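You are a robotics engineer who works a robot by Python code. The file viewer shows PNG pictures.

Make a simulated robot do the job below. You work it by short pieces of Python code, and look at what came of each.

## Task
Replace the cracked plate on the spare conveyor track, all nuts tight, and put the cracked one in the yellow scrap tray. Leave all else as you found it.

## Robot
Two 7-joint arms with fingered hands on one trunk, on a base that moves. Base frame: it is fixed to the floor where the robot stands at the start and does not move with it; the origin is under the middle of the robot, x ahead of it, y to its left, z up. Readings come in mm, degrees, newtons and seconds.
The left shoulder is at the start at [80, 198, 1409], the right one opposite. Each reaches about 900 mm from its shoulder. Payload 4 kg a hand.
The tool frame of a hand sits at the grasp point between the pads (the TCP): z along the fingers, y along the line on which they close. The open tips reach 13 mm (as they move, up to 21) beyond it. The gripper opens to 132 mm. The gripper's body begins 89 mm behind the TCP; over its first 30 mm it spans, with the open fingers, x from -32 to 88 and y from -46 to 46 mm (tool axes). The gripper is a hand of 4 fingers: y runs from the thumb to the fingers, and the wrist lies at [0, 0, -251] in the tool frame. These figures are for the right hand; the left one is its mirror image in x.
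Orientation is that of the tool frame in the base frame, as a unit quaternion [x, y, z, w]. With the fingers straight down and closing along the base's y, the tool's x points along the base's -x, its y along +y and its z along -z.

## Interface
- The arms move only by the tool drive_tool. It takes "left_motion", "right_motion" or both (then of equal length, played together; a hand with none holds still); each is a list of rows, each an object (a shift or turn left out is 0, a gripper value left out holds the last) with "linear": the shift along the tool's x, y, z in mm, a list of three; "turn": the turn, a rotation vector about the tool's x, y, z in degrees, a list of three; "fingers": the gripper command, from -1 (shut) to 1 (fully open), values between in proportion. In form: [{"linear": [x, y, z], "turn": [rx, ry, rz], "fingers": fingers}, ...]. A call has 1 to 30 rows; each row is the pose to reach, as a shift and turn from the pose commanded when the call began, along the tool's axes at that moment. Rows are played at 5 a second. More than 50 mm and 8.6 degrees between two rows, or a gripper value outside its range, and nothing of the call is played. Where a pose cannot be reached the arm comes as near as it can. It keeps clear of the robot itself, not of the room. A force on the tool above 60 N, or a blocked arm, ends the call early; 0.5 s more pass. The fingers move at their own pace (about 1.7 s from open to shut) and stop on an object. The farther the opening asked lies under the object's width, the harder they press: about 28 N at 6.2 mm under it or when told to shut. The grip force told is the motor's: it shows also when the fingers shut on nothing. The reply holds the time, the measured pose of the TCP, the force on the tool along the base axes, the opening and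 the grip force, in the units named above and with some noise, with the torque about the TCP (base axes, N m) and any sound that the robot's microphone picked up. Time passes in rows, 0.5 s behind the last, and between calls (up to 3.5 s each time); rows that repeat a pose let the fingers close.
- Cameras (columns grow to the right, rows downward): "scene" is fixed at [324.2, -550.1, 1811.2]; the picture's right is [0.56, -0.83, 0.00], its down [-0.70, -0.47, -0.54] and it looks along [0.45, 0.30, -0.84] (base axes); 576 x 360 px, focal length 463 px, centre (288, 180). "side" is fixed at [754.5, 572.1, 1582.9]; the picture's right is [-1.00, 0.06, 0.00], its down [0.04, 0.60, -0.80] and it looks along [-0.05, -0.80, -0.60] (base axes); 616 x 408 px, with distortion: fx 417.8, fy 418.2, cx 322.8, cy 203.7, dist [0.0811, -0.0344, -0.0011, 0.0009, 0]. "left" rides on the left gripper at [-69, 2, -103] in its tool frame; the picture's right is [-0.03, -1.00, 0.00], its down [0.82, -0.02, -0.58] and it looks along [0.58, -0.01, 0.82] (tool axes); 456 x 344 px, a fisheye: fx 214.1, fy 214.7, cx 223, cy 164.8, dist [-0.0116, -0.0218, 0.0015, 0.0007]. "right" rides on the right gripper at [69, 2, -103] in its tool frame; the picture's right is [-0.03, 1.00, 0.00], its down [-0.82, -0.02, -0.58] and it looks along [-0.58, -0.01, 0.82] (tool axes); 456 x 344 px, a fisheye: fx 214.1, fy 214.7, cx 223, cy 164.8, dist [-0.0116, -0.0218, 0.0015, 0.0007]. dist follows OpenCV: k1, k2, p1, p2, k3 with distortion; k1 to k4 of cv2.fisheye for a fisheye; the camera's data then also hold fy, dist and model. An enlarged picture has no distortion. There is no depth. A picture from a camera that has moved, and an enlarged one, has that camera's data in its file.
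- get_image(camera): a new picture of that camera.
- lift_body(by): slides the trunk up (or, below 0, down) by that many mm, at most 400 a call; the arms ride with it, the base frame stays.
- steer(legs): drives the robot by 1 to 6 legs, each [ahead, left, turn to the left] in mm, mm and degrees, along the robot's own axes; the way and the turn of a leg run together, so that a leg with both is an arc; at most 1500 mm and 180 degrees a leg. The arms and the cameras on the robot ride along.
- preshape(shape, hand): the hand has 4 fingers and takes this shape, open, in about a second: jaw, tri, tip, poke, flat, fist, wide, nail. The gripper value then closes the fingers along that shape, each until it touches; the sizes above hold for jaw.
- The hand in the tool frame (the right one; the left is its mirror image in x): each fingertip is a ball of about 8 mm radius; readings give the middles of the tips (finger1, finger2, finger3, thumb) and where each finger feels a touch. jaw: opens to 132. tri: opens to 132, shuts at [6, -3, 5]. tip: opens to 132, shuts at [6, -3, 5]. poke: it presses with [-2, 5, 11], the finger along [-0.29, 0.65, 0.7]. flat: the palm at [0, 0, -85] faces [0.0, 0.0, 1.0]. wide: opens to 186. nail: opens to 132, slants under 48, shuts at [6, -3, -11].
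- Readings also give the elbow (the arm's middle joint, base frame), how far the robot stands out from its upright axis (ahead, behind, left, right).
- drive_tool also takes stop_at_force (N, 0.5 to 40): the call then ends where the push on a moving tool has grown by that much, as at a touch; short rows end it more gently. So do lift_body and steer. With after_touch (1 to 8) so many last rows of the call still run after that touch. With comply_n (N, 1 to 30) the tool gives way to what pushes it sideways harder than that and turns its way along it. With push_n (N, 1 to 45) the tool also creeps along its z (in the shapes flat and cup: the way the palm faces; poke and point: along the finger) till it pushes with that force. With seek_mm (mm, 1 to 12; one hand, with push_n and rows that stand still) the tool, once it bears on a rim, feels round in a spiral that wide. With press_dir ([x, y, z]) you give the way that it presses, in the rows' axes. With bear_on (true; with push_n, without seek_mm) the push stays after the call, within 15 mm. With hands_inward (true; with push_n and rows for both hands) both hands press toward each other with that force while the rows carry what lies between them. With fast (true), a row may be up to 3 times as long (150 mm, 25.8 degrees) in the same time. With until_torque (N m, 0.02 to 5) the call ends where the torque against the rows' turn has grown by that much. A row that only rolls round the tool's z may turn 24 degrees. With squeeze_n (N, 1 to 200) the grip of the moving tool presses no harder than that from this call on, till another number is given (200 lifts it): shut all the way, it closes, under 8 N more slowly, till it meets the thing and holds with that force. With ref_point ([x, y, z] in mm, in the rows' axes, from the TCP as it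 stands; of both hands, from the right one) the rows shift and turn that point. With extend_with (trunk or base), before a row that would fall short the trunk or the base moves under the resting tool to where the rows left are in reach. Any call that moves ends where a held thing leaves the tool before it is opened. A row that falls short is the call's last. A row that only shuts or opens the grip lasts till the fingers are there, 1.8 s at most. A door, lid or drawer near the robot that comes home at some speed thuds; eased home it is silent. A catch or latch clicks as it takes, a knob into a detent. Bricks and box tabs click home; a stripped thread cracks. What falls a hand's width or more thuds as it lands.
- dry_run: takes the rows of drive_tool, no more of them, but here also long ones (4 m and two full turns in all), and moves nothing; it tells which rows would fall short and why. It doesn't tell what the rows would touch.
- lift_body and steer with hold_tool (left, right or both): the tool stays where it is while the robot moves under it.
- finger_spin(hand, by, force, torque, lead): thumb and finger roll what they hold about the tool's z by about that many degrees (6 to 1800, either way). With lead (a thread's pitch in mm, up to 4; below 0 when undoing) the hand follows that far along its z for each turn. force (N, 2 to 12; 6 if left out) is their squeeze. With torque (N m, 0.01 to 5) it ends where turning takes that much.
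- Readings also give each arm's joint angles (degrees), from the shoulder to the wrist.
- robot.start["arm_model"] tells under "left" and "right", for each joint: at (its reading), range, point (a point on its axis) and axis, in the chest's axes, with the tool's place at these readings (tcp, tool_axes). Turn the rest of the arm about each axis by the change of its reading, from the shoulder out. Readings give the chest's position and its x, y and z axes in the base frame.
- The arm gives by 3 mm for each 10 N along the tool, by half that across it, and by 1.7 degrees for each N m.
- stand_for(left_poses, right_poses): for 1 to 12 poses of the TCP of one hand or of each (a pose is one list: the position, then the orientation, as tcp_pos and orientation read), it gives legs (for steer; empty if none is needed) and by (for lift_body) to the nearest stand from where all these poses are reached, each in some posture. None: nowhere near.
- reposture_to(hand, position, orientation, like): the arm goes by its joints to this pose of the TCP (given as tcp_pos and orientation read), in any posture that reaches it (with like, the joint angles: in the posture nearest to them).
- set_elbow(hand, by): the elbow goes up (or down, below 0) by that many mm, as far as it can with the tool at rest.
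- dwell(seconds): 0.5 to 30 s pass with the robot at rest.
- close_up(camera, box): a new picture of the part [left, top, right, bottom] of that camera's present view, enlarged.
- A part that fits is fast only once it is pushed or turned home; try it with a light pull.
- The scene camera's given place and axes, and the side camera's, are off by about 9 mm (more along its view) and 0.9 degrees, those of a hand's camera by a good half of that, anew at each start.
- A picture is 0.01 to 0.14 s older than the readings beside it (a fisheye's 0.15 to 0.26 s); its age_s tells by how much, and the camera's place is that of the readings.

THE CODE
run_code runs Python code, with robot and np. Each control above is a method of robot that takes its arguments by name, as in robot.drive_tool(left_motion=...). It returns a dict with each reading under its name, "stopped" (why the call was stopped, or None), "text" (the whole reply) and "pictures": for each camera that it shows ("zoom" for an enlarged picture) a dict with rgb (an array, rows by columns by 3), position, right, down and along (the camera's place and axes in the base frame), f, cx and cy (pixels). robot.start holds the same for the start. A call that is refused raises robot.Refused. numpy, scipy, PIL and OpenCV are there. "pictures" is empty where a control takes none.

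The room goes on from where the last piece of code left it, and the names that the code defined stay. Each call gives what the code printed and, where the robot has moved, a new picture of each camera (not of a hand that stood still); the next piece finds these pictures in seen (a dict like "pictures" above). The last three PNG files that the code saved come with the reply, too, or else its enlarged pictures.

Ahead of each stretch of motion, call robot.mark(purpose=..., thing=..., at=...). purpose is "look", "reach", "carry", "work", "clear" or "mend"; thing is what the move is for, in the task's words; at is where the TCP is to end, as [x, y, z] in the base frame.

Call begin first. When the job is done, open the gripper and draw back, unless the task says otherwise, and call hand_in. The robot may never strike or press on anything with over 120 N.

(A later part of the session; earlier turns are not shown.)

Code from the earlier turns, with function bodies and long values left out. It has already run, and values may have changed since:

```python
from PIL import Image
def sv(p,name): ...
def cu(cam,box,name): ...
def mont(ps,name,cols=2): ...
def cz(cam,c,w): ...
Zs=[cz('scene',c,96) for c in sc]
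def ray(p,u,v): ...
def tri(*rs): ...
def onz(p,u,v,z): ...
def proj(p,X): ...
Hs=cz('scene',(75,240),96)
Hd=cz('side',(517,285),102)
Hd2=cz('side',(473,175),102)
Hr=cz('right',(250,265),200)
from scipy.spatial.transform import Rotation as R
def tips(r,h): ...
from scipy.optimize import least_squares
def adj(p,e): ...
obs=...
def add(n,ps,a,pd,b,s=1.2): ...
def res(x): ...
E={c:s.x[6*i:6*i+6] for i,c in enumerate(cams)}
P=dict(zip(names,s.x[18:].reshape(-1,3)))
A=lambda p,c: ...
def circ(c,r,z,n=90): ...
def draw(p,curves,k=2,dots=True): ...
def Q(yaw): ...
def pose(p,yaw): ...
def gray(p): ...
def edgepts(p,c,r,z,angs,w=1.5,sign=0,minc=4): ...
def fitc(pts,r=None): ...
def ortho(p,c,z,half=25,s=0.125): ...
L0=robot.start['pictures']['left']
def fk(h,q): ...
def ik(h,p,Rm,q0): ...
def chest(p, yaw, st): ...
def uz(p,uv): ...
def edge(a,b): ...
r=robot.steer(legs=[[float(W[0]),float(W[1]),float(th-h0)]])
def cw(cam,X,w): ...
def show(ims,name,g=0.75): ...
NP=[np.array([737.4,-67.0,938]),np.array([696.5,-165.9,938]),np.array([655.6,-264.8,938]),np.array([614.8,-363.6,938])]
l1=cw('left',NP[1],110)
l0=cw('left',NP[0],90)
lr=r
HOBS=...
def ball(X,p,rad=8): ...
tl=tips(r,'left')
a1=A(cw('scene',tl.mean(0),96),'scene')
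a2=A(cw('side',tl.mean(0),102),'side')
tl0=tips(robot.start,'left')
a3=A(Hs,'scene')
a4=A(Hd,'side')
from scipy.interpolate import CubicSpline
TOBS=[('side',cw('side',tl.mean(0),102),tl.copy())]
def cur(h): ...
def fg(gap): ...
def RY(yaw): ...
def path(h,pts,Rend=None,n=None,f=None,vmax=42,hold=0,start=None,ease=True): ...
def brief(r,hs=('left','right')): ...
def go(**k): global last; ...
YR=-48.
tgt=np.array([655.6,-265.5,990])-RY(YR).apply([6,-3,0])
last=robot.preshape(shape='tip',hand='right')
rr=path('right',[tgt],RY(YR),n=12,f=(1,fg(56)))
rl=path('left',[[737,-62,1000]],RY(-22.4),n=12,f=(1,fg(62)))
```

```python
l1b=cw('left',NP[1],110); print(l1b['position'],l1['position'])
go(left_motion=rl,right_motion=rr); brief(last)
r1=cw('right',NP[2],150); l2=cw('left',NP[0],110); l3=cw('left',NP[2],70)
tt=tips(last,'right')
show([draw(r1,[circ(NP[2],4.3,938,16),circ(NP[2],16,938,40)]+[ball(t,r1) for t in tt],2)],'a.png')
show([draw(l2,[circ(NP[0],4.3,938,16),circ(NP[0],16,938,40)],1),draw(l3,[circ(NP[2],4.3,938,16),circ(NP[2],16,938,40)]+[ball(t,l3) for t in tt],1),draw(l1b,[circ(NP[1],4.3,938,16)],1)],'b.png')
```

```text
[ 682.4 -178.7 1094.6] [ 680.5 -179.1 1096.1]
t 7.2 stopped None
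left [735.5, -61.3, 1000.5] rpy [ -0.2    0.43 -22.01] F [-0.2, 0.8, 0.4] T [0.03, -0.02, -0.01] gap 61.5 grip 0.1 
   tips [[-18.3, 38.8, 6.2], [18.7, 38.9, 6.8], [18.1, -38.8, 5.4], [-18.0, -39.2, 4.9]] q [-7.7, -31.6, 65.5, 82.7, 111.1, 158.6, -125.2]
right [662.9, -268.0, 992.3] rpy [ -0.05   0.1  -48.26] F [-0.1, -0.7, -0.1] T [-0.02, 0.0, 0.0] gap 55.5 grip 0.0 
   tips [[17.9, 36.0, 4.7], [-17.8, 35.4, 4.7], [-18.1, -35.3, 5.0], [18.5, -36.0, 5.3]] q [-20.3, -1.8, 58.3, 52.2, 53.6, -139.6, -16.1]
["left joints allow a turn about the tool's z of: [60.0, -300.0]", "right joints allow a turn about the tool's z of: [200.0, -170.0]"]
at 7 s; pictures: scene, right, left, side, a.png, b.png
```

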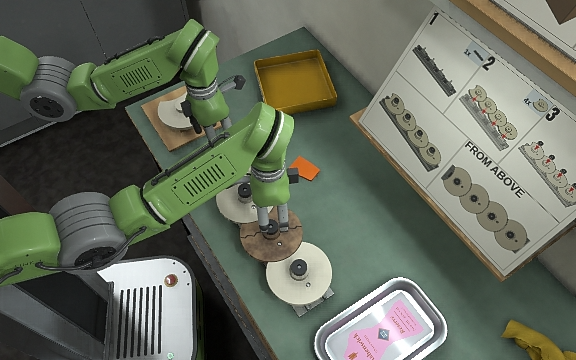

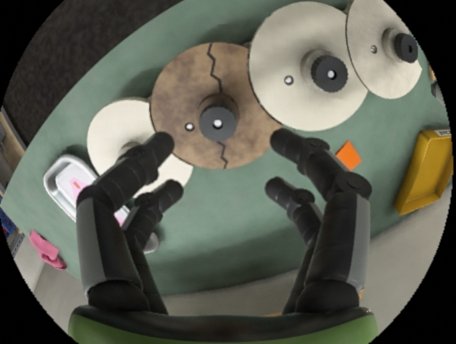

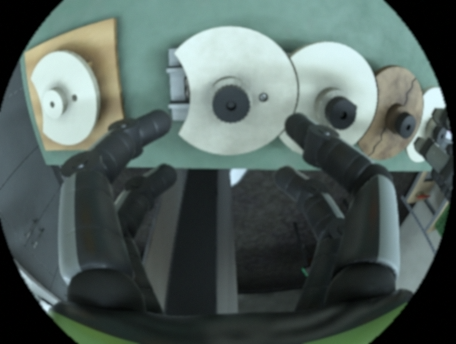

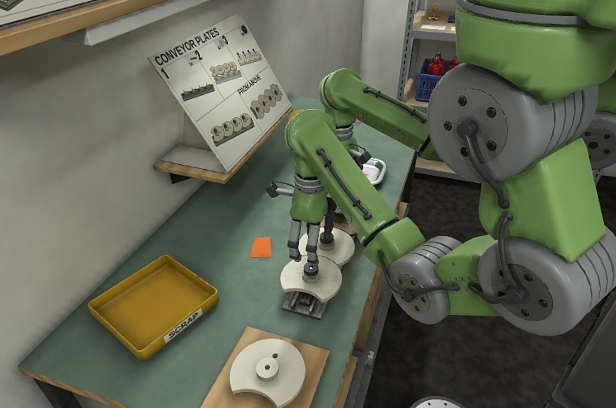

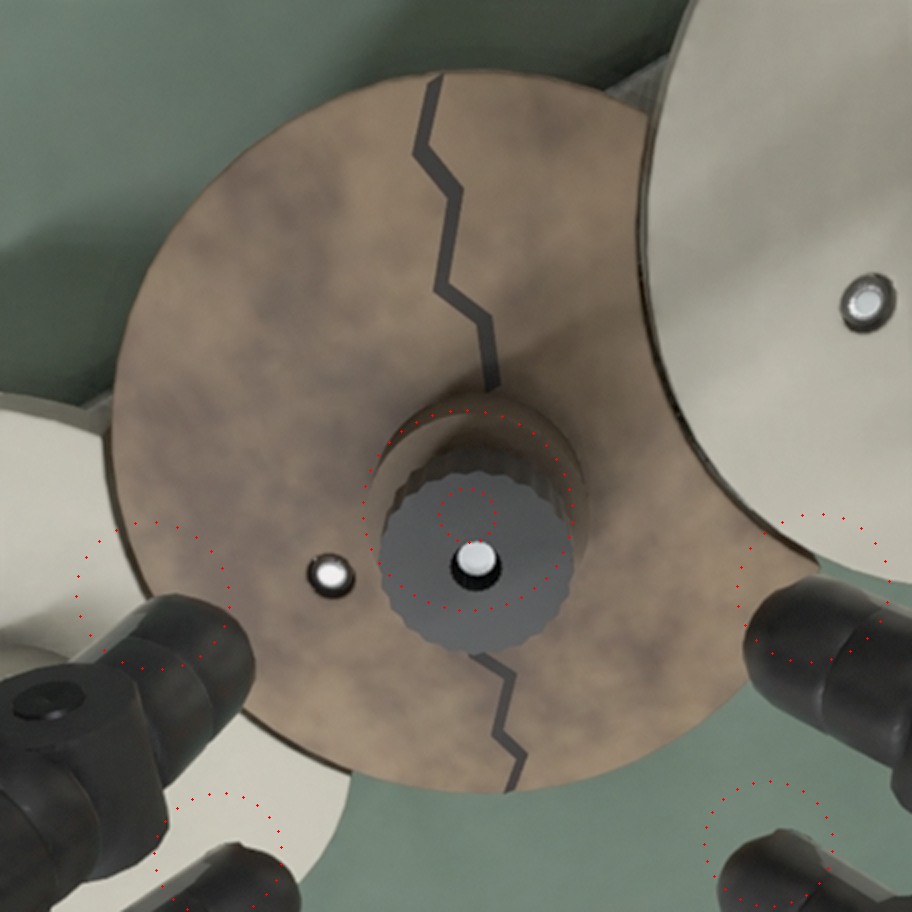

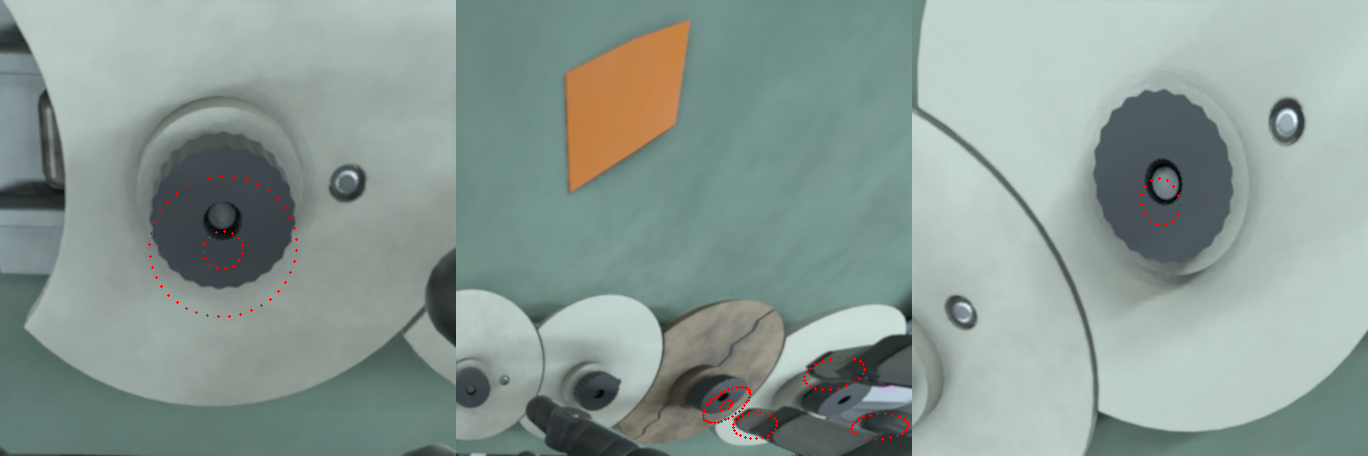

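```python
for i in range(4):
    g=robot.get_image(camera='right'); print(g.keys() if i==0 else '',g['pictures']['right']['position'],g['pictures']['right']['along']*100)
def zb(cam,box): return robot.close_up(camera=cam,box=box)['pictures']['zoom']
rf=zb('right',[135,80,325,270]); lf=zb('left',[130,60,330,260])
rn=zb('right',[270,10,430,130]); ln=zb('left',[20,40,130,150]); ln2=zb('left',[300,60,420,160])
show([draw(rf,[],2)],'a.png',0.55);show([draw(lf,[],2)],'b.png',0.55); show([rn['rgb'],ln['rgb'],ln2['rgb']],'c.png')
hov=last
```

```text
dict_keys(['stopped', 'text', 'taken', 'pictures']) [ 618.7 -213.  1095.1] [ 37.28 -43.97 -81.7 ]
 [ 618.7 -213.  1095.1] [ 37.28 -43.97 -81.7 ]
 [ 618.7 -213.  1095.1] [ 37.28 -43.97 -81.7 ]
 [ 618.7 -213.  1095.1] [ 37.28 -43.97 -81.7 ]
at 7 s; pictures: a.png, b.png, c.png
```

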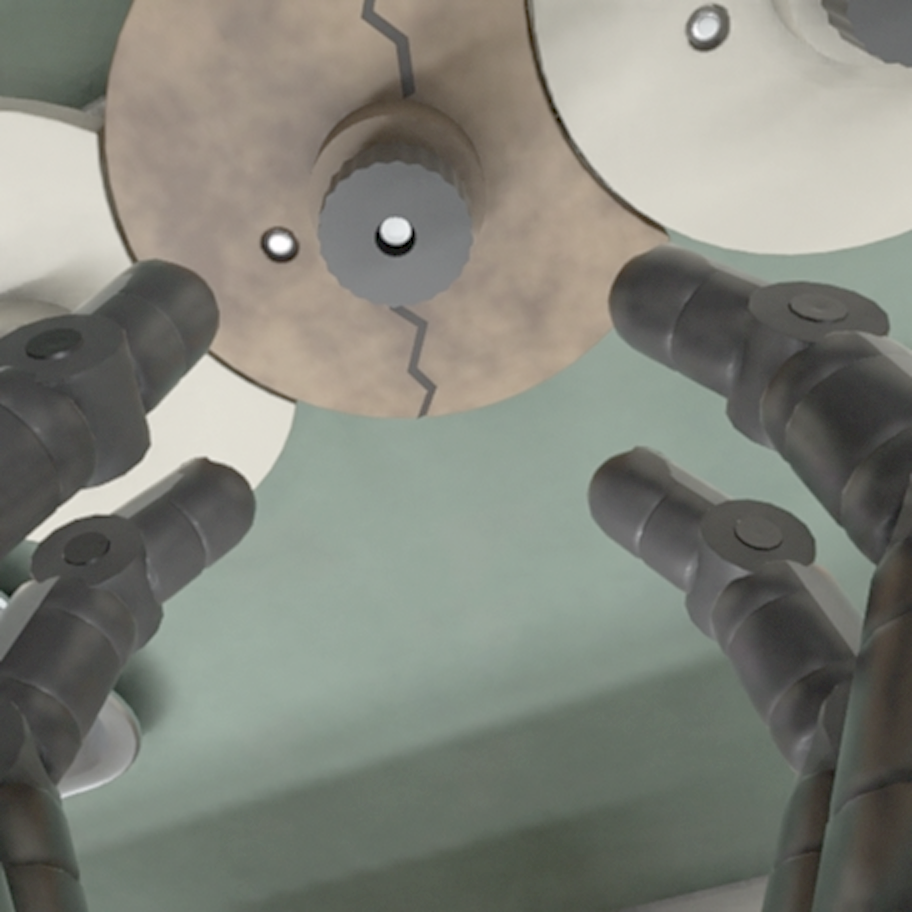

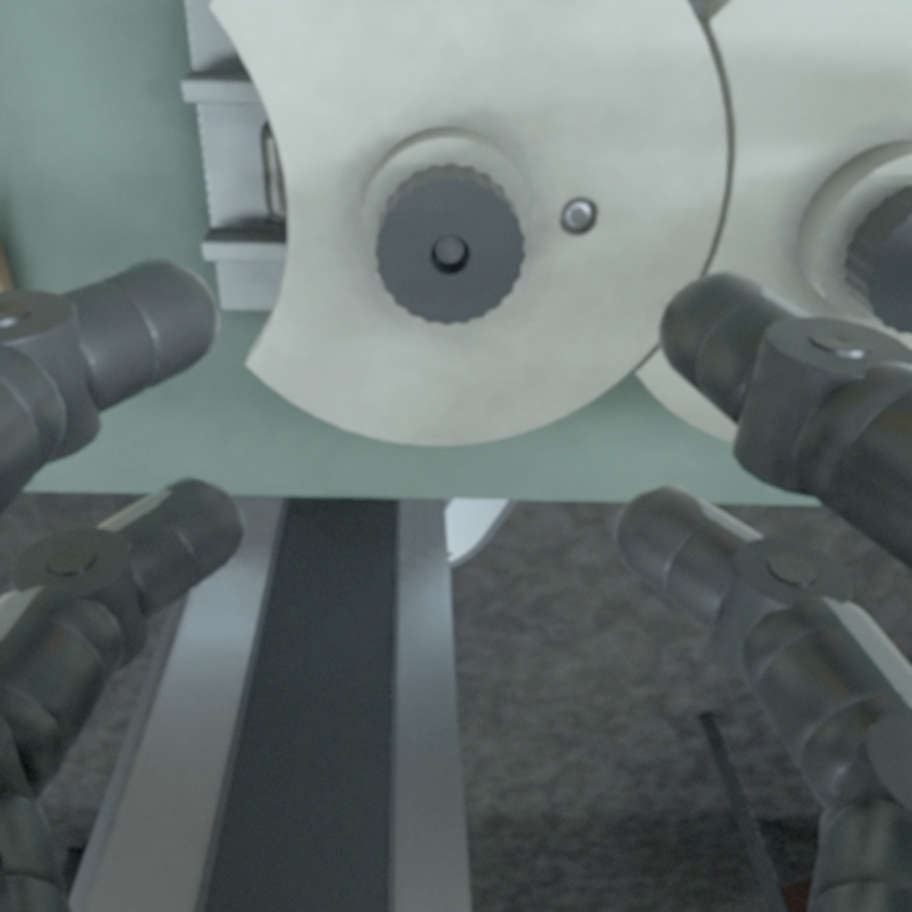

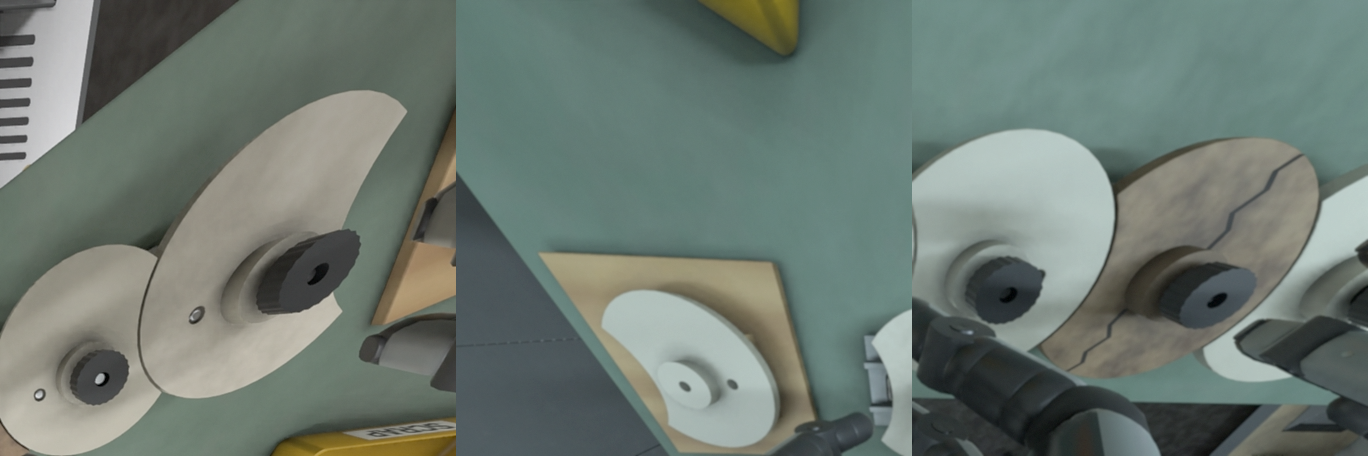

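```python
def hadj(p,e,pe=None):
    # e: mount error in camera axes (mm, deg); pe: pose error of this stop in base axes
    B=np.c_[p['right'],p['down'],p['along']]
    q=adj(p,np.r_[B@e[:3],B@e[3:6]])
    if pe is not None: q['position']=q['position']+pe
    return q
k2=lambda u,v:((u-0.5)/2,(v-0.5)/2)
FO=[o for o in obs if o[1]!='right']
for i,uv in enumerate([(335.5,257),(909.5-576,256),(345,622-360),(924.5-576,629-360)]): FO.append((f'p{i}','scene',Zs[i],uv,1.5))
HO=[('right','r0',Hr,n,uv,1.5) for n,uv in [('n3',(108,175.5)),('n2',(194,191)),('n1',(270.5,203))]]
HO+=[('left','l1',p,n,uv,1) for _,p,n,uv in HOBS]
HO+=[('right','r2',r1,'n2',k2(476,564),1),('right','r2',r1,'p2',k2(331,576),1),('right','r2',r1,'p1',k2(868,303),1),
     ('right','r2',rn,'n1',(102,379.5),1),('right','r2',rn,'n0',(318,274),1.5),('right','r2',rn,'p0',(196.5,315),1),('right','r2',rn,'t0B',(406,110),2),('right','r2',rn,'t0A',(342,311),2),
     ('left','l2',l2,'n0',(222.5,219.5),1),('left','l2',l2,'p0',(347.5,182.5),1),('left','l2',l2,'t0B',(25,327),2),
     ('left','l2',ln,'sh',(685-456,386.5),1),('left','l2',ln,'sp',(732.5-456,384),1),('left','l2',ln2,'n1',(1009-912,295),1),('left','l2',ln2,'n2',(1217-912,300),1)]
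HT=[('right',rf,hov,i,k2(*uv)) for i,uv in [(3,(167,312)),(0,(660,299)),(2,(213,505)),(1,(631,493))]]+[('left',lf,hov,i,k2(*uv)) for i,uv in [(0,(165,315)),(3,(714,327)),(1,(198,524)),(2,(661,530))]]
FT=[('scene',Hs,robot.start,'left',3,(434,247),'l0'),('scene',Hs,robot.start,'left',2,(345,333),'l0'),('side',Hd,robot.start,'left',0,(231,341),'l0'),('side',Hd,robot.start,'left',1,(352,335),'l0'),
    ('side',Hd2,robot.start,'right',0,(351,315),'r0'),('side',Hd2,robot.start,'right',1,(260,317),'r0')]+[('side',TOBS[0][1],r,'left',i,k2(*uv),'l1') for i,uv in [(0,(265,538)),(1,(417,637)),(3,(800,167))]]
def vtip(rd,h,i,o):
    t=np.array(rd[h+'_fingertips'][i],float); t=t+[0,np.sign(t[1])*o[0],o[1]]
    return R.from_quat(rd[h+'_orientation']).apply(t)+rd[h+'_tcp_pos']
def BA(verbose=True):
    global EE,PP,PE,TO
    nm=sorted({o[0] for o in FO}|{o[3] for o in HO}); stops=sorted({o[1] for o in HO}|{o[6] for o in FT}); cs=['scene','side','left','right']
    P0=dict(P); 
    for i in range(4): P0[f'p{i}']=NP[i]+[-12.6,-30.4,-30]
    x0=np.r_[np.zeros(26+3*len(stops)),np.concatenate([P0[n] for n in nm])]
    def un(x): return {c:x[6*i:6*i+6] for i,c in enumerate(cs)},x[24:26],dict(zip(stops,x[26:26+3*len(stops)].reshape(-1,3))),dict(zip(nm,x[26+3*len(stops):].reshape(-1,3)))
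    def f(x):
        Ee,o,pe,Pn=un(x); r_=[]
        for n,c,p,uv,s in FO: r_+=list((proj(adj(p,Ee[c]),Pn[n])[0]-uv)/s)
        for h,stp,p,n,uv,s in HO: r_+=list((proj(hadj(p,Ee[h],pe[stp]),Pn[n])[0]-uv)/s)
        for h,p,rd,i,uv in HT: r_+=list((proj(hadj(p,Ee[h]),vtip(rd,h,i,o))[0]-uv)/2)
        for c,p,rd,h,i,uv,stp in FT: r_+=list((proj(adj(p,Ee[c]),vtip(rd,h,i,o)+pe[stp])[0]-uv)/3)
        for c in cs:
            k=0.6 if c in('left','right') else 1
            r_+=list(Ee[c][:3]/(np.array([5,5,8] if k<1 else [6,6,6])*k))+list(Ee[c][3:]/(0.55*k))
        r_+=list(o/2)
        for s in stops: r_+=list(pe[s]/1.5)
        r_+=[(Pn[f'tr{j}'][2]-Pn['tr0'][2])/1.5 for j in (1,2,3)]+[(Pn['t0A'][2]-Pn[k][2])/0.4 for k in('t0B','cA','cB','p0','p1','p2','p3')]+[(Pn['sA'][2]-Pn[k][2])/0.5 for k in('sB','sp')]+[(Pn['n0'][2]-Pn[k][2])/0.2 for k in('n1','n2','n3')]
        return np.array(r_)
    s=least_squares(f,x0,loss='soft_l1',f_scale=2); EE,TO,PE,PP=un(s.x)
    if verbose:
        print('cost',s.cost,len(s.fun),len(x0)); print(EE,TO,PE,sep='\n')
        for n in nm: print(n,PP[n])
    return s
s=BA()
print(np.round(s.fun[2*len(FO):2*(len(FO)+len(HO)+len(HT)+len(FT))].reshape(-1,2),1).tolist())
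```

```text
cost 22.29376047876392 208 101
{'scene': array([-0.84,  0.65, -0.44,  0.06,  0.9 ,  0.26]), 'side': array([ 2.19,  0.08, -2.37, -0.23,  0.05, -0.34]), 'left': array([-0.4 ,  2.62,  2.47,  0.22,  0.09,  0.22]), 'right': array([-1.93, -4.94, -6.26,  0.46,  0.02,  0.27])}
[-0.13 -0.26]
{'l0': array([-0.18, -0.47, -0.79]), 'l1': array([1.63, 0.  , 0.34]), 'l2': array([-0.91, -0.24,  1.  ]), 'r0': array([ 0.37,  0.64, -0.15]), 'r2': array([-0.86,  0.03, -0.2 ])}
cA [ 703.3  -315.4   902.44]
cB [ 608.32 -219.55  902.46]
n0 [738.08 -68.01 932.61]
n1 [ 696.77 -167.87  932.58]
n2 [ 655.75 -266.83  932.62]
n3 [ 615.12 -366.07  932.55]
p0 [725.24 -98.35 902.38]
p1 [ 684.16 -198.26  902.53]
p2 [ 643.48 -297.54  902.45]
p3 [ 601.72 -397.14  902.41]
sA [884.72 169.42 884.27]
sB [808.   199.93 884.42]
sh [825.94 137.51 896.42]
sp [813.18 107.25 884.23]
t0A [796.93 -35.66 902.41]
t0B [718.61  -3.02 902.23]
tr0 [1197.58  -39.96  888.23]
tr1 [1062.23   80.5   888.23]
tr2 [941.49 -54.81 888.23]
tr3 [1077.84 -176.07  888.3 ]
[[-0.1, -0.3], [0.3, -0.4], [0.3, 0.7], [-0.3, 0.2], [-0.4, 0.0], [-0.0, -0.5], [0.1, -0.3], [0.1, -0.2], [0.3, 0.4], [-0.1, -0.4], [-0.5, -0.2], [0.0, -0.1], [-0.2, 0.3], [0.2, -0.5], [0.7, 0.3], [-0.4, 0.1], [0.0, 0.3], [-0.0, 0.2], [-0.4, -0.6], [0.1, -0.1], [0.1, 0.2], [0.2, -0.5], [0.2, 0.1], [-0.2, -0.2], [0.6, 1.1], [-0.3, -0.8], [-0.3, -0.3], [0.2, 0.3], [0.3, 1.3], [0.6, -0.7], [0.2, 0.0], [-1.6, -0.2], [0.4, 0.0], [0.5, 0.1], [-1.3, -0.3], [-0.1, -0.5], [0.4, 0.3], [-0.7, 0.4], [-1.1, -0.2], [-0.7, 1.3]]
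at 7 s; pictures: none, as the robot has not moved
```

```python
NUT=PP['n2'].copy()
p0,R0_=cur('right'); 
tg=np.array([NUT[0],NUT[1],932.0])
robot.mark(purpose='reach',thing='nut on the cracked plate',at=[float(v) for v in tg])
rr=path('right',[tg],None,n=5,f=(fg(56),fg(32)),start=(p0+PE['r2'],R0_))
go(right_motion=rr); brief(last,['right'])
def rview(name='a.png',X=None,extra=[]):
    z=zb('right',[145,100,305,260]); q=hadj(z,EE['right'])
    cs=[ball(t,q) for t in tips(last,'right')]+([circ(X,4.3,X[2],16),circ(X,16,X[2],40)] if X is not None else [])+extra
    show([draw(q,cs,2)],name,0.55); return z
z=rview(X=NUT)
```

```text
t 8.7 stopped None
right [655.3, -264.7, 933.6] rpy [ -0.05   0.1  -48.16] F [-0.1, -0.1, -0.3] T [-0.01, 0.02, 0.01] gap 32.4 grip 0.0 
   tips [[17.9, 23.9, 5.4], [-17.9, 24.0, 5.0], [-17.9, -23.0, 5.2], [18.1, -24.7, 5.1]] q [-20.2, -2.2, 49.3, 55.2, 45.8, -128.2, -24.0]
["right joints allow a turn about the tool's z of: [210.0, -150.0]"]
at 9 s; pictures: scene, right, side, a.png
```

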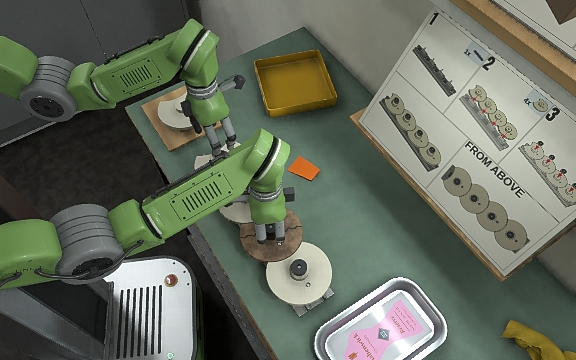

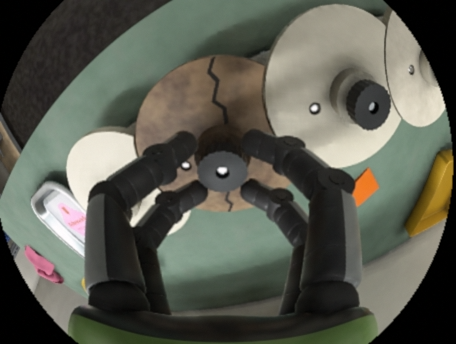

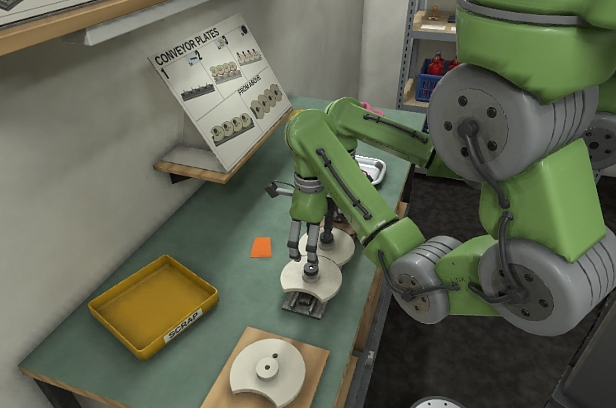

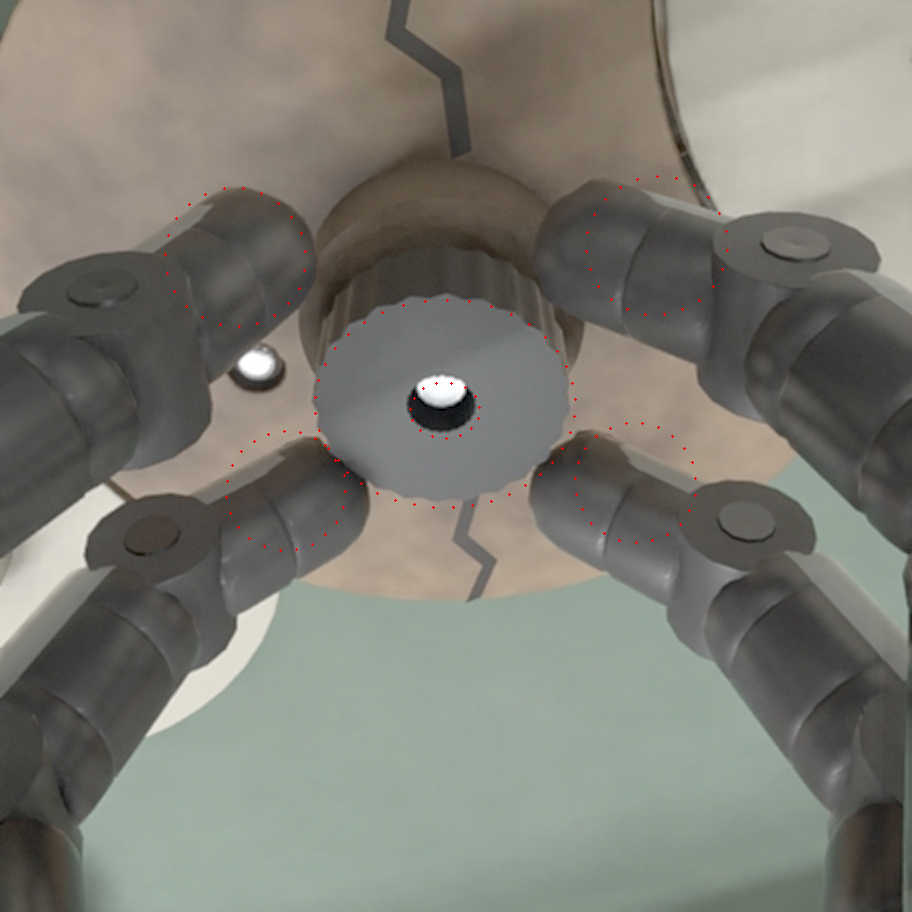

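```python
print(last['text'])
last=robot.dwell(seconds=0.5); brief(last,['right'])
z=rview(X=NUT)
```

```text
t: 8.7
left_tcp_pos: [735.9, -61.1, 1000.8]
left_orientation: [0.191, 0.982, -0.001, -0.004]
left_contact_force: [-0.5, 0.0, 0.3]
left_ft_torque: [-0.03, 0.01, 0.04]
left_finger_gap: 61.5
left_grasp_force: 0.1
left_shape: jaw
left_fingertips: [[-18.3, 38.8, 6.2], [18.7, 38.9, 6.8], [18.1, -38.8, 5.4], [-18.0, -39.2, 4.9]]
left_joint angles: [-7.6, -31.7, 65.6, 82.6, 111.1, 158.6, -125.4]
left_elbow: [574.5, 182.6, 1149.8]
right_tcp_pos: [655.3, -264.7, 933.6]
right_orientation: [0.408, 0.913, 0.0, -0.001]
right_contact_force: [-0.1, -0.1, -0.3]
right_ft_torque: [-0.01, 0.02, 0.01]
right_finger_gap: 32.4
right_grasp_force: 0.0
right_shape: tip
right_fingertips: [[17.9, 23.9, 5.4], [-17.9, 24.0, 5.0], [-17.9, -23.0, 5.2], [18.1, -24.7, 5.1]]
right_joint angles: [-20.2, -2.2, 49.3, 55.2, 45.8, -128.2, -24.0]
right_elbow: [385.8, -118.7, 1157.6]
right joints allow a turn about the tool's z of: [210.0, -150.0]
trunk travel left (down, up): [-821.0, 19.0]
robot x, y, heading: [351.1, 140.2, -48.3]
stands out: [560.0, 275.0, 275.0, 284.0]
chest position: [355.3, 136.5, 1410.6]
chest axes: [[0.6657, -0.7462, -0.0017], [0.7462, 0.6657, -0.0003], [0.0014, -0.0011, 1.0]]
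t 9.2 stopped None
right [655.5, -264.7, 933.8] rpy [ -0.05   0.1  -48.16] F [-0.6, 0.1, 0.0] T [-0.01, 0.0, 0.0] gap 32.4 grip 0.0 
   tips [[17.9, 23.9, 5.4], [-17.9, 24.0, 5.0], [-17.9, -23.0, 5.2], [18.1, -24.7, 5.1]] q [-20.2, -2.2, 49.4, 55.2, 45.8, -128.2, -24.0]
['left_mean force: [0.11, -0.29, -0.24]', 'right_mean force: [-0.04, -0.08, -0.18]']
at 9 s; pictures: scene, side, a.png
```

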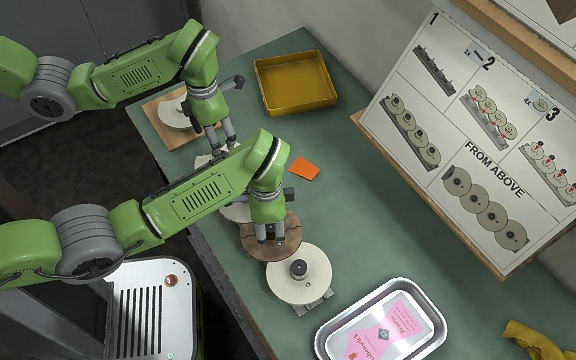

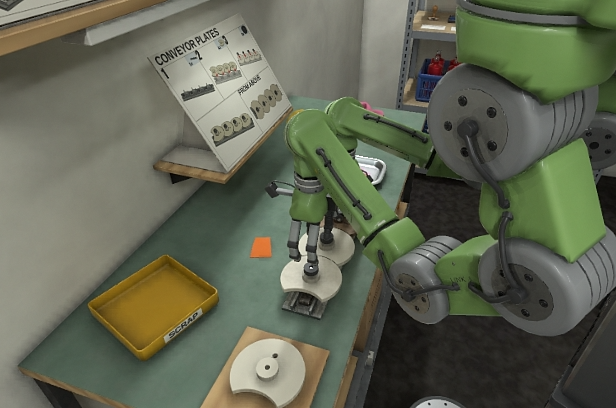

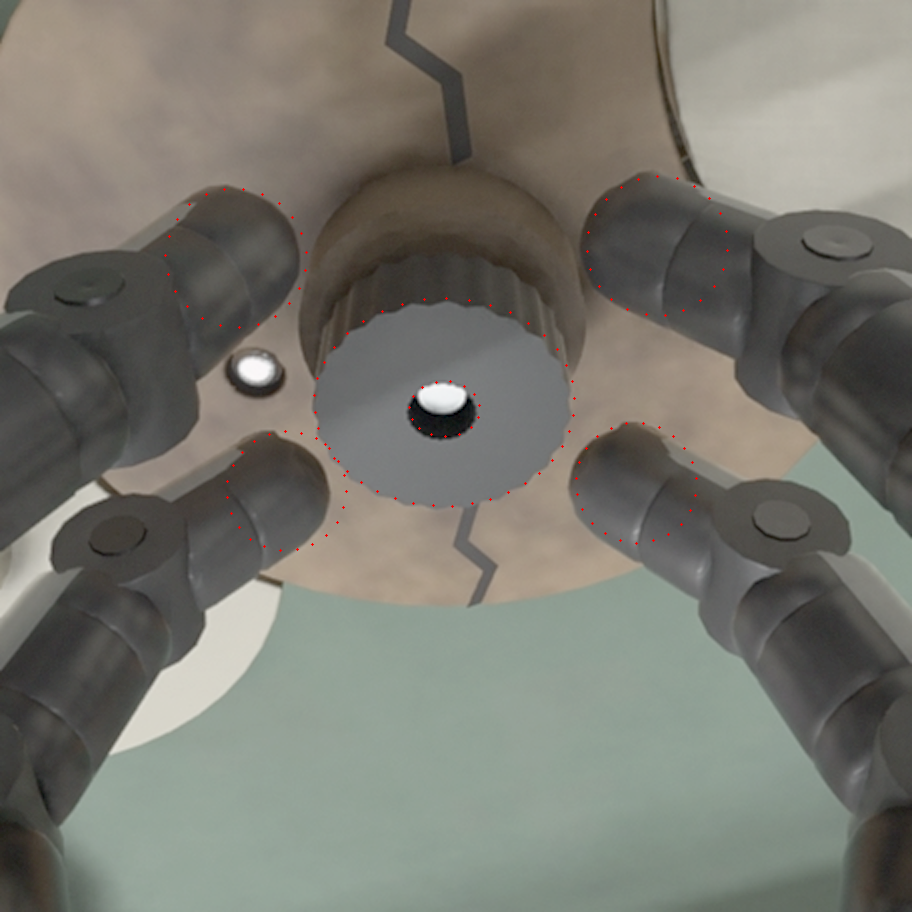

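```python
def toolcam(z,rd,h):
    q=hadj(z,EE[h]); Rm=R.from_quat(rd[h+'_orientation']).inv(); o=dict(q)
    o['position']=Rm.apply(q['position']-np.array(rd[h+'_tcp_pos']))
    for k in('right','down','along'): o[k]=Rm.apply(q[k])
    return o
def nutfit(z,rd,h='right',z0=0):
    q=toolcam(z,rd,h); out=[]
    c=np.array([0,0.]); 
    for it in range(3):
        pts=edgepts(q,c,16,z0,np.arange(0,360,2),3.0 if it==0 else 1.2,0,2); x,e,n=fitc(pts); c=x[:2]
    return x,e,n
def loc(z,rd,h,uv,zz): return onz(toolcam(z,rd,h),*k2(*uv),zz)
print(toolcam(z,last,'right')['position'],loc(z,last,'right',(441.5,410),1),nutfit(z,last,z0=1))
zseat=z; rseat=last
robot.mark(purpose='work',thing='nut on the cracked plate',at=[float(NUT[0]),float(NUT[1]),934.0])
last=robot.finger_spin(hand='right',by=-360,force=10,torque=1.5,lead=-1.25); brief(last,['right'])
z=rview(X=NUT)
```

```text
[  78.49    0.75 -103.72] [-1.74 -1.57  1.  ] (array([-2.1 , -1.57, 15.82]), np.float64(0.16177438623472273), 174)
t 52.4 stopped None
right [656.7, -267.4, 935.0] rpy [  0.2   -0.16 -47.8 ] F [-0.9, -0.6, -0.3] T [0.01, 0.01, 0.0] gap 13.5 grip 0.0 
   tips [[18.1, 14.8, 5.1], [-18.7, 13.7, 4.5], [-18.2, -14.4, 4.6], [17.1, -14.3, 5.0]] q [-19.9, -6.3, 62.9, 41.0, 41.1, -120.2, -29.6]
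['left_mean force: [-0.1, 0.0, 0.12]', 'right_mean force: [0.29, 0.57, -0.42]', 'fingers rolled: -360.0', 'strokes: 6']
at 52 s; pictures: scene, right, side, a.png
```

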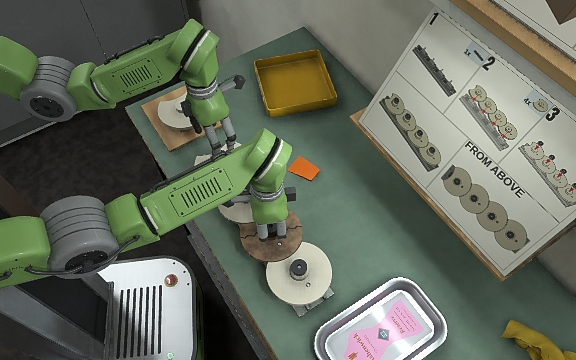

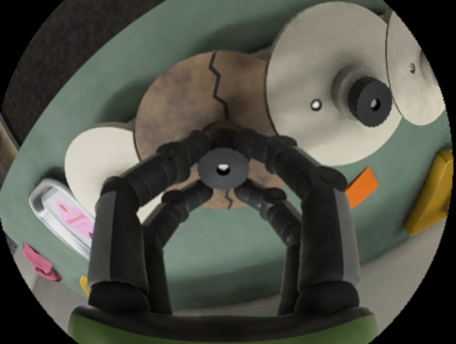

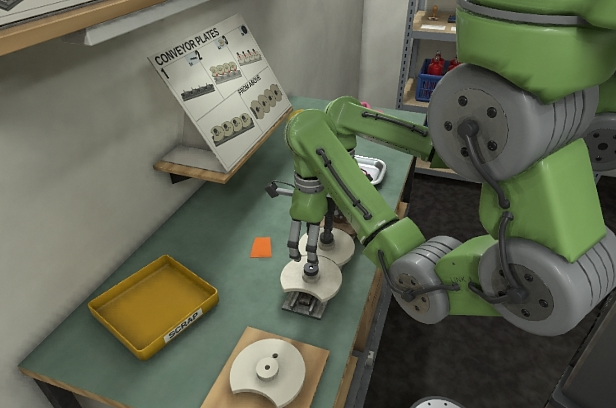

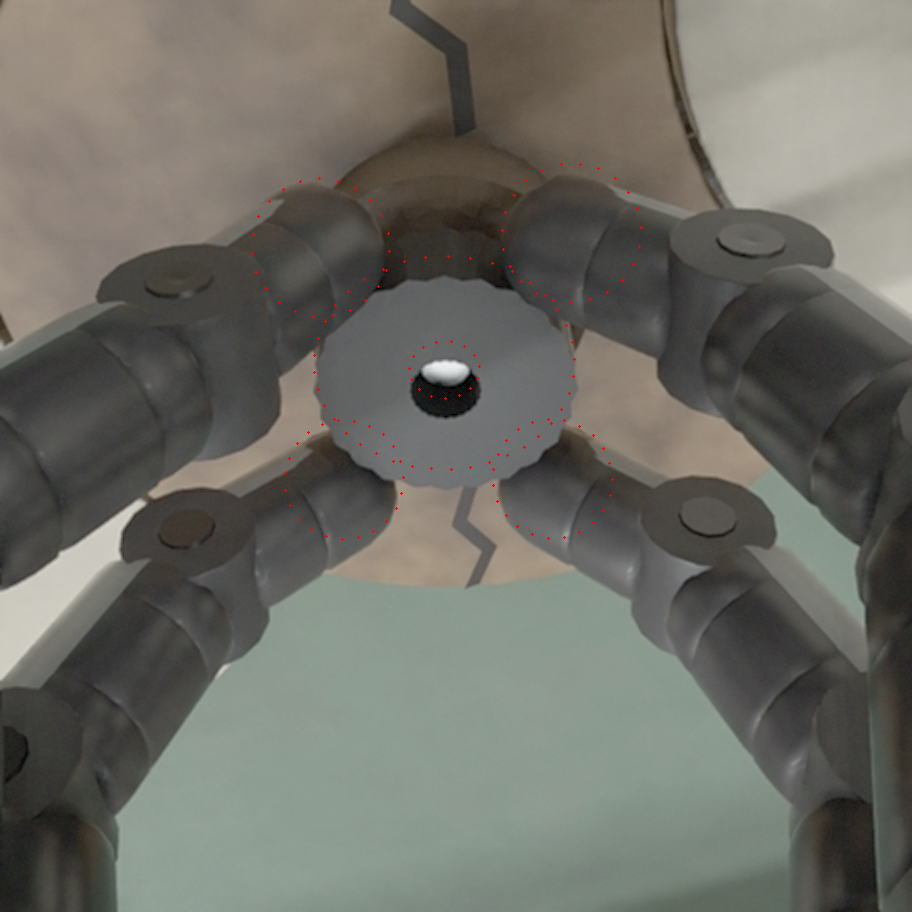

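```python
def studdepth(z,rd,hole,edge_uv,z0=1,rs=3.2):
    q=toolcam(z,rd,'right'); c=onz(q,*k2(*hole),z0); o,d=ray(q,*k2(*edge_uv))
    t=(c[0]-rs-o[0])/d[0]; return c,(o+d*t)[2]-z0
print(studdepth(zseat,rseat,(441.5,410),(441.5,415)),studdepth(z,last,(445.5,389),(445.5,386)))
zz=zb('right',[203,148,243,188]); lz=cw('left',NUT,58)
show([draw(zz,[],1),draw(lz,[],1),l3['rgb']],'a.png',0.6)
```

```text
(array([-1.74, -1.57,  1.  ]), np.float64(3.1328630526807046)) (array([-0.84, -0.22,  1.  ]), np.float64(5.017202025274358))
at 52 s; pictures: a.png
```

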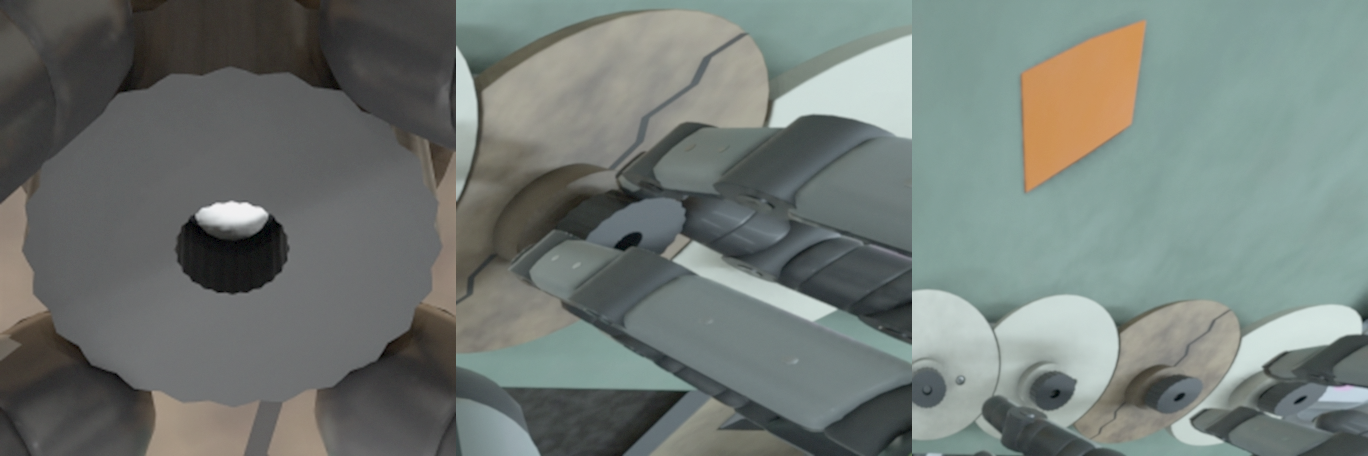

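```python
robot.mark(purpose='work',thing='nut on the cracked plate',at=[float(NUT[0]),float(NUT[1]),941.0])
last=robot.finger_spin(hand='right',by=-1080,force=6,lead=-2.0); brief(last,['right'])
z=rview(X=NUT+[0,0,8]); print(nutfit(z,last,z0=1))
```

```text
t 108.3 stopped it turns too hard, or the strokes slip, at about 0.07 N m
right [657.6, -263.1, 934.9] rpy [-0.45  0.14  6.3 ] F [0.0, -3.9, -0.9] T [-0.01, 0.0, 0.02] gap 12.9 grip 0.1 
   tips [[18.2, 14.8, 5.7], [-17.9, 14.6, 6.4], [-17.9, -14.6, 5.8], [18.0, -16.8, 5.9]] q [-20.8, -7.5, 66.2, 37.9, 39.8, -118.9, -83.4]
['left_mean force: [0.08, 0.03, -0.07]', 'right_mean force: [-2.12, 4.09, 2.61]', 'right_touch: [-, -, [-12.3, -13.5, 5.9], [13.7, -11.5, 6.0]]', 'fingers rolled: -399.0', 'strokes: 7', 'stopped: it turns too hard, or the strokes slip, at about 0.07 N m']
(array([-0.95, -1.18, 15.95]), np.float64(0.542931124921024), 103)
at 108 s; pictures: scene, right, side, a.png
```

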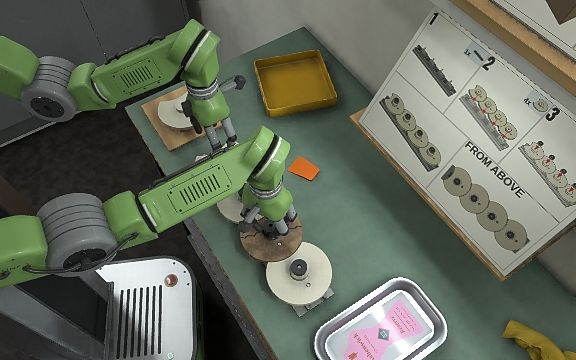

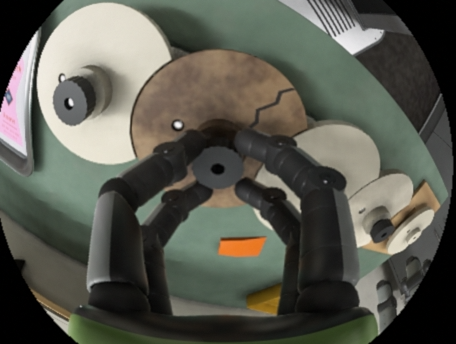

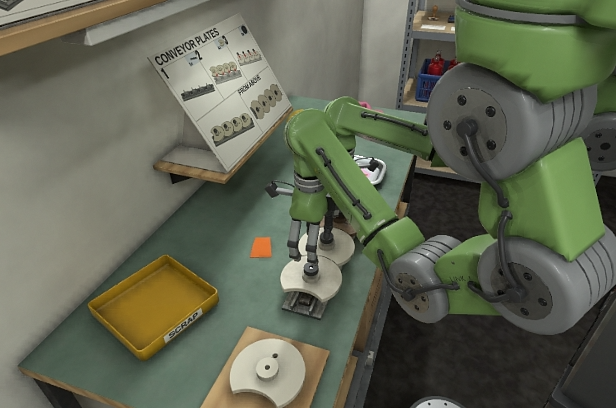

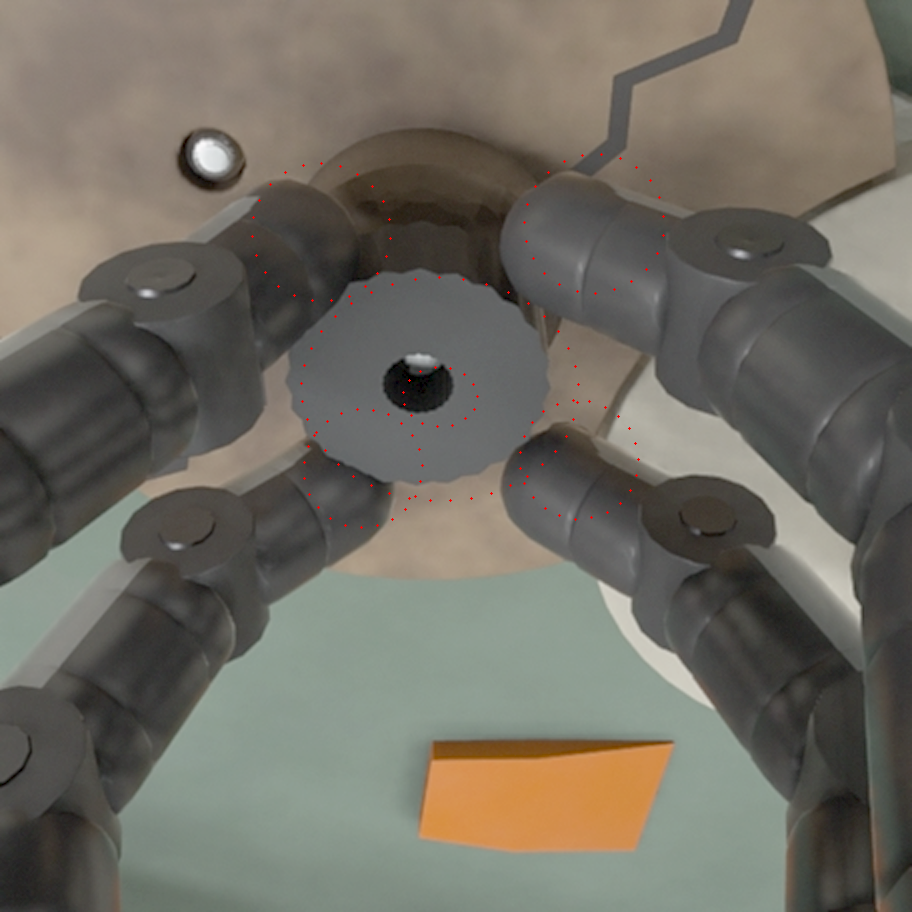

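```python
print(studdepth(z,last,(418,383),(419,374)))
def roll(a,shift=(0,0,0),f=None,step=23.,pre=0,post=0,fpre=None):
    # ramped roll about tool z
    n=int(np.ceil(abs(a)/step))+2
    w=np.ones(n); w[0]=w[-1]=0.3; w[1]=w[-2]=0.7 if n>3 else 1
    s=np.cumsum(w)/w.sum()
    rows=[{'linear':[0,0,0],'turn':[0,0,0],'fingers':fpre} for _ in range(pre)]
    for k in s:
        row={'linear':[float(v*k) for v in shift],'turn':[0,0,float(a*k)]}
        if f is not None: row['fingers']=f
        rows.append(row)
    return rows+[dict(rows[-1]) for _ in range(post)]
c=loc(z,last,'right',(418,383),0); print(c)
a=155-last['right_joint angles'][6]
rows=[{'linear':[float(c[0])*0.5,float(c[1]),-0.5],'turn':[0,0,0],'fingers':fg(26)}]
for q in roll(a,f=fg(26)):
    q['linear']=list(rows[0]['linear']); rows.append(q)
print(robot.dry_run(right_motion=rows)['text'])
```

```text
(array([-0.51, -6.3 ,  1.  ]), np.float64(6.381925708877674))
[ 0.22 -6.25  0.  ]
every row is in reach
right fingertips at the last pose, as now bent (base frame): [[658.0, -293.0, 930.0], [636.0, -265.0, 930.0], [660.0, -246.0, 930.0], [683.0, -273.0, 930.0]]
at 108 s; pictures: scene, side
```

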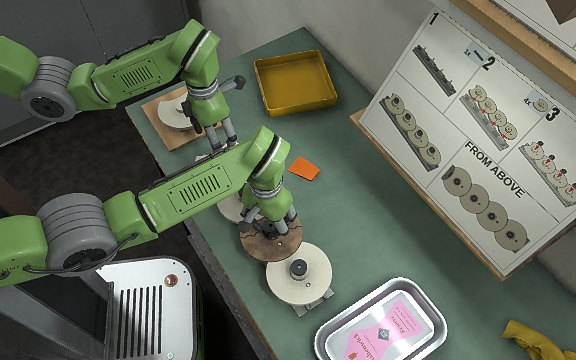

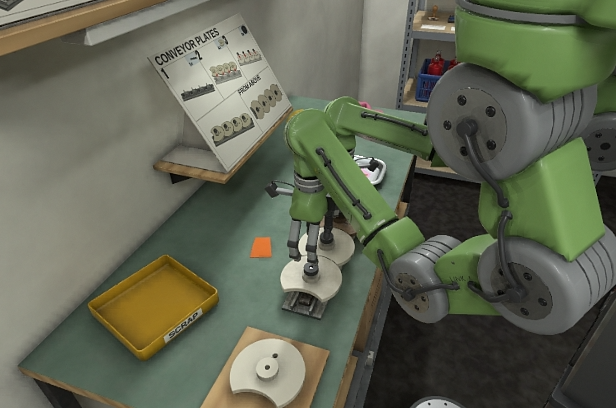

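```python
CT={}
for h,lst in (('right',[(zseat,rseat),(rf,hov),(Hr,robot.start)]),('left',[(lf,hov),(l1,lr),(L0,robot.start)])):
    qs=[toolcam(a_,b_,h) for a_,b_ in lst]
    for q in qs: print(h,q['position'],q['along']*100,q['right']*100)
    CT[h]={k:np.mean([q[k] for q in qs[1:]],0) for k in('position','right','down','along')}
def tcam(z,h): o=dict(z); o.update(CT[h]); return o
def handpose(z,h):
    q=hadj(z,EE[h]); B=np.c_[q['right'],q['down'],q['along']]; Bt=np.c_[CT[h]['right'],CT[h]['down'],CT[h]['along']]
    Rm=R.from_matrix(B@Bt.T); return q['position']-Rm.apply(CT[h]['position']),Rm
z=zb('right',[145,100,305,260]); p_,Rm_=handpose(z,'right'); print(p_,(Rm_*R.from_quat([0,1,0,0]).inv()).as_euler('xyz',degrees=True))
print(onz(tcam(zseat,'right'),*k2(441.5,410),1),onz(tcam(z,'right'),*k2(418,383),0),Rm_.inv().apply(NUT+[0,0,3.3]-p_))
show([draw(tcam(z,'right'),[circ((0,0),4.3,0,16),circ((0,0),16,0,40)]+[ball(np.array(t),tcam(z,'right')) for t in last['right_fingertips']],2)],'a.png',0.55)
```

```text
right [  78.49    0.75 -103.72] [-57.16  -1.49  82.04] [-3.09 99.94 -0.35]
right [  78.35    1.81 -104.92] [-57.12  -1.33  82.06] [-2.85 99.96 -0.37]
right [  76.8     0.33 -104.16] [-57.06  -1.7   82.1 ] [-3.14 99.95 -0.12]
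left [ -65.25    4.47 -101.32] [57.26 -1.53 81.97] [ -2.12 -99.98  -0.39]
left [ -65.86    3.64 -102.45] [57.41 -1.75 81.87] [ -2.63 -99.96  -0.29]
left [ -65.92    2.71 -103.13] [57.36 -1.45 81.9 ] [ -2.36 -99.98  -0.12]
[ 658.93 -265.2   935.6 ] [-0.35  0.11  6.25]
[-3.15 -1.29  1.  ] [ 1.8  -3.98  0.  ] [ 3.34 -1.27 -0.31]
at 108 s; pictures: a.png
```

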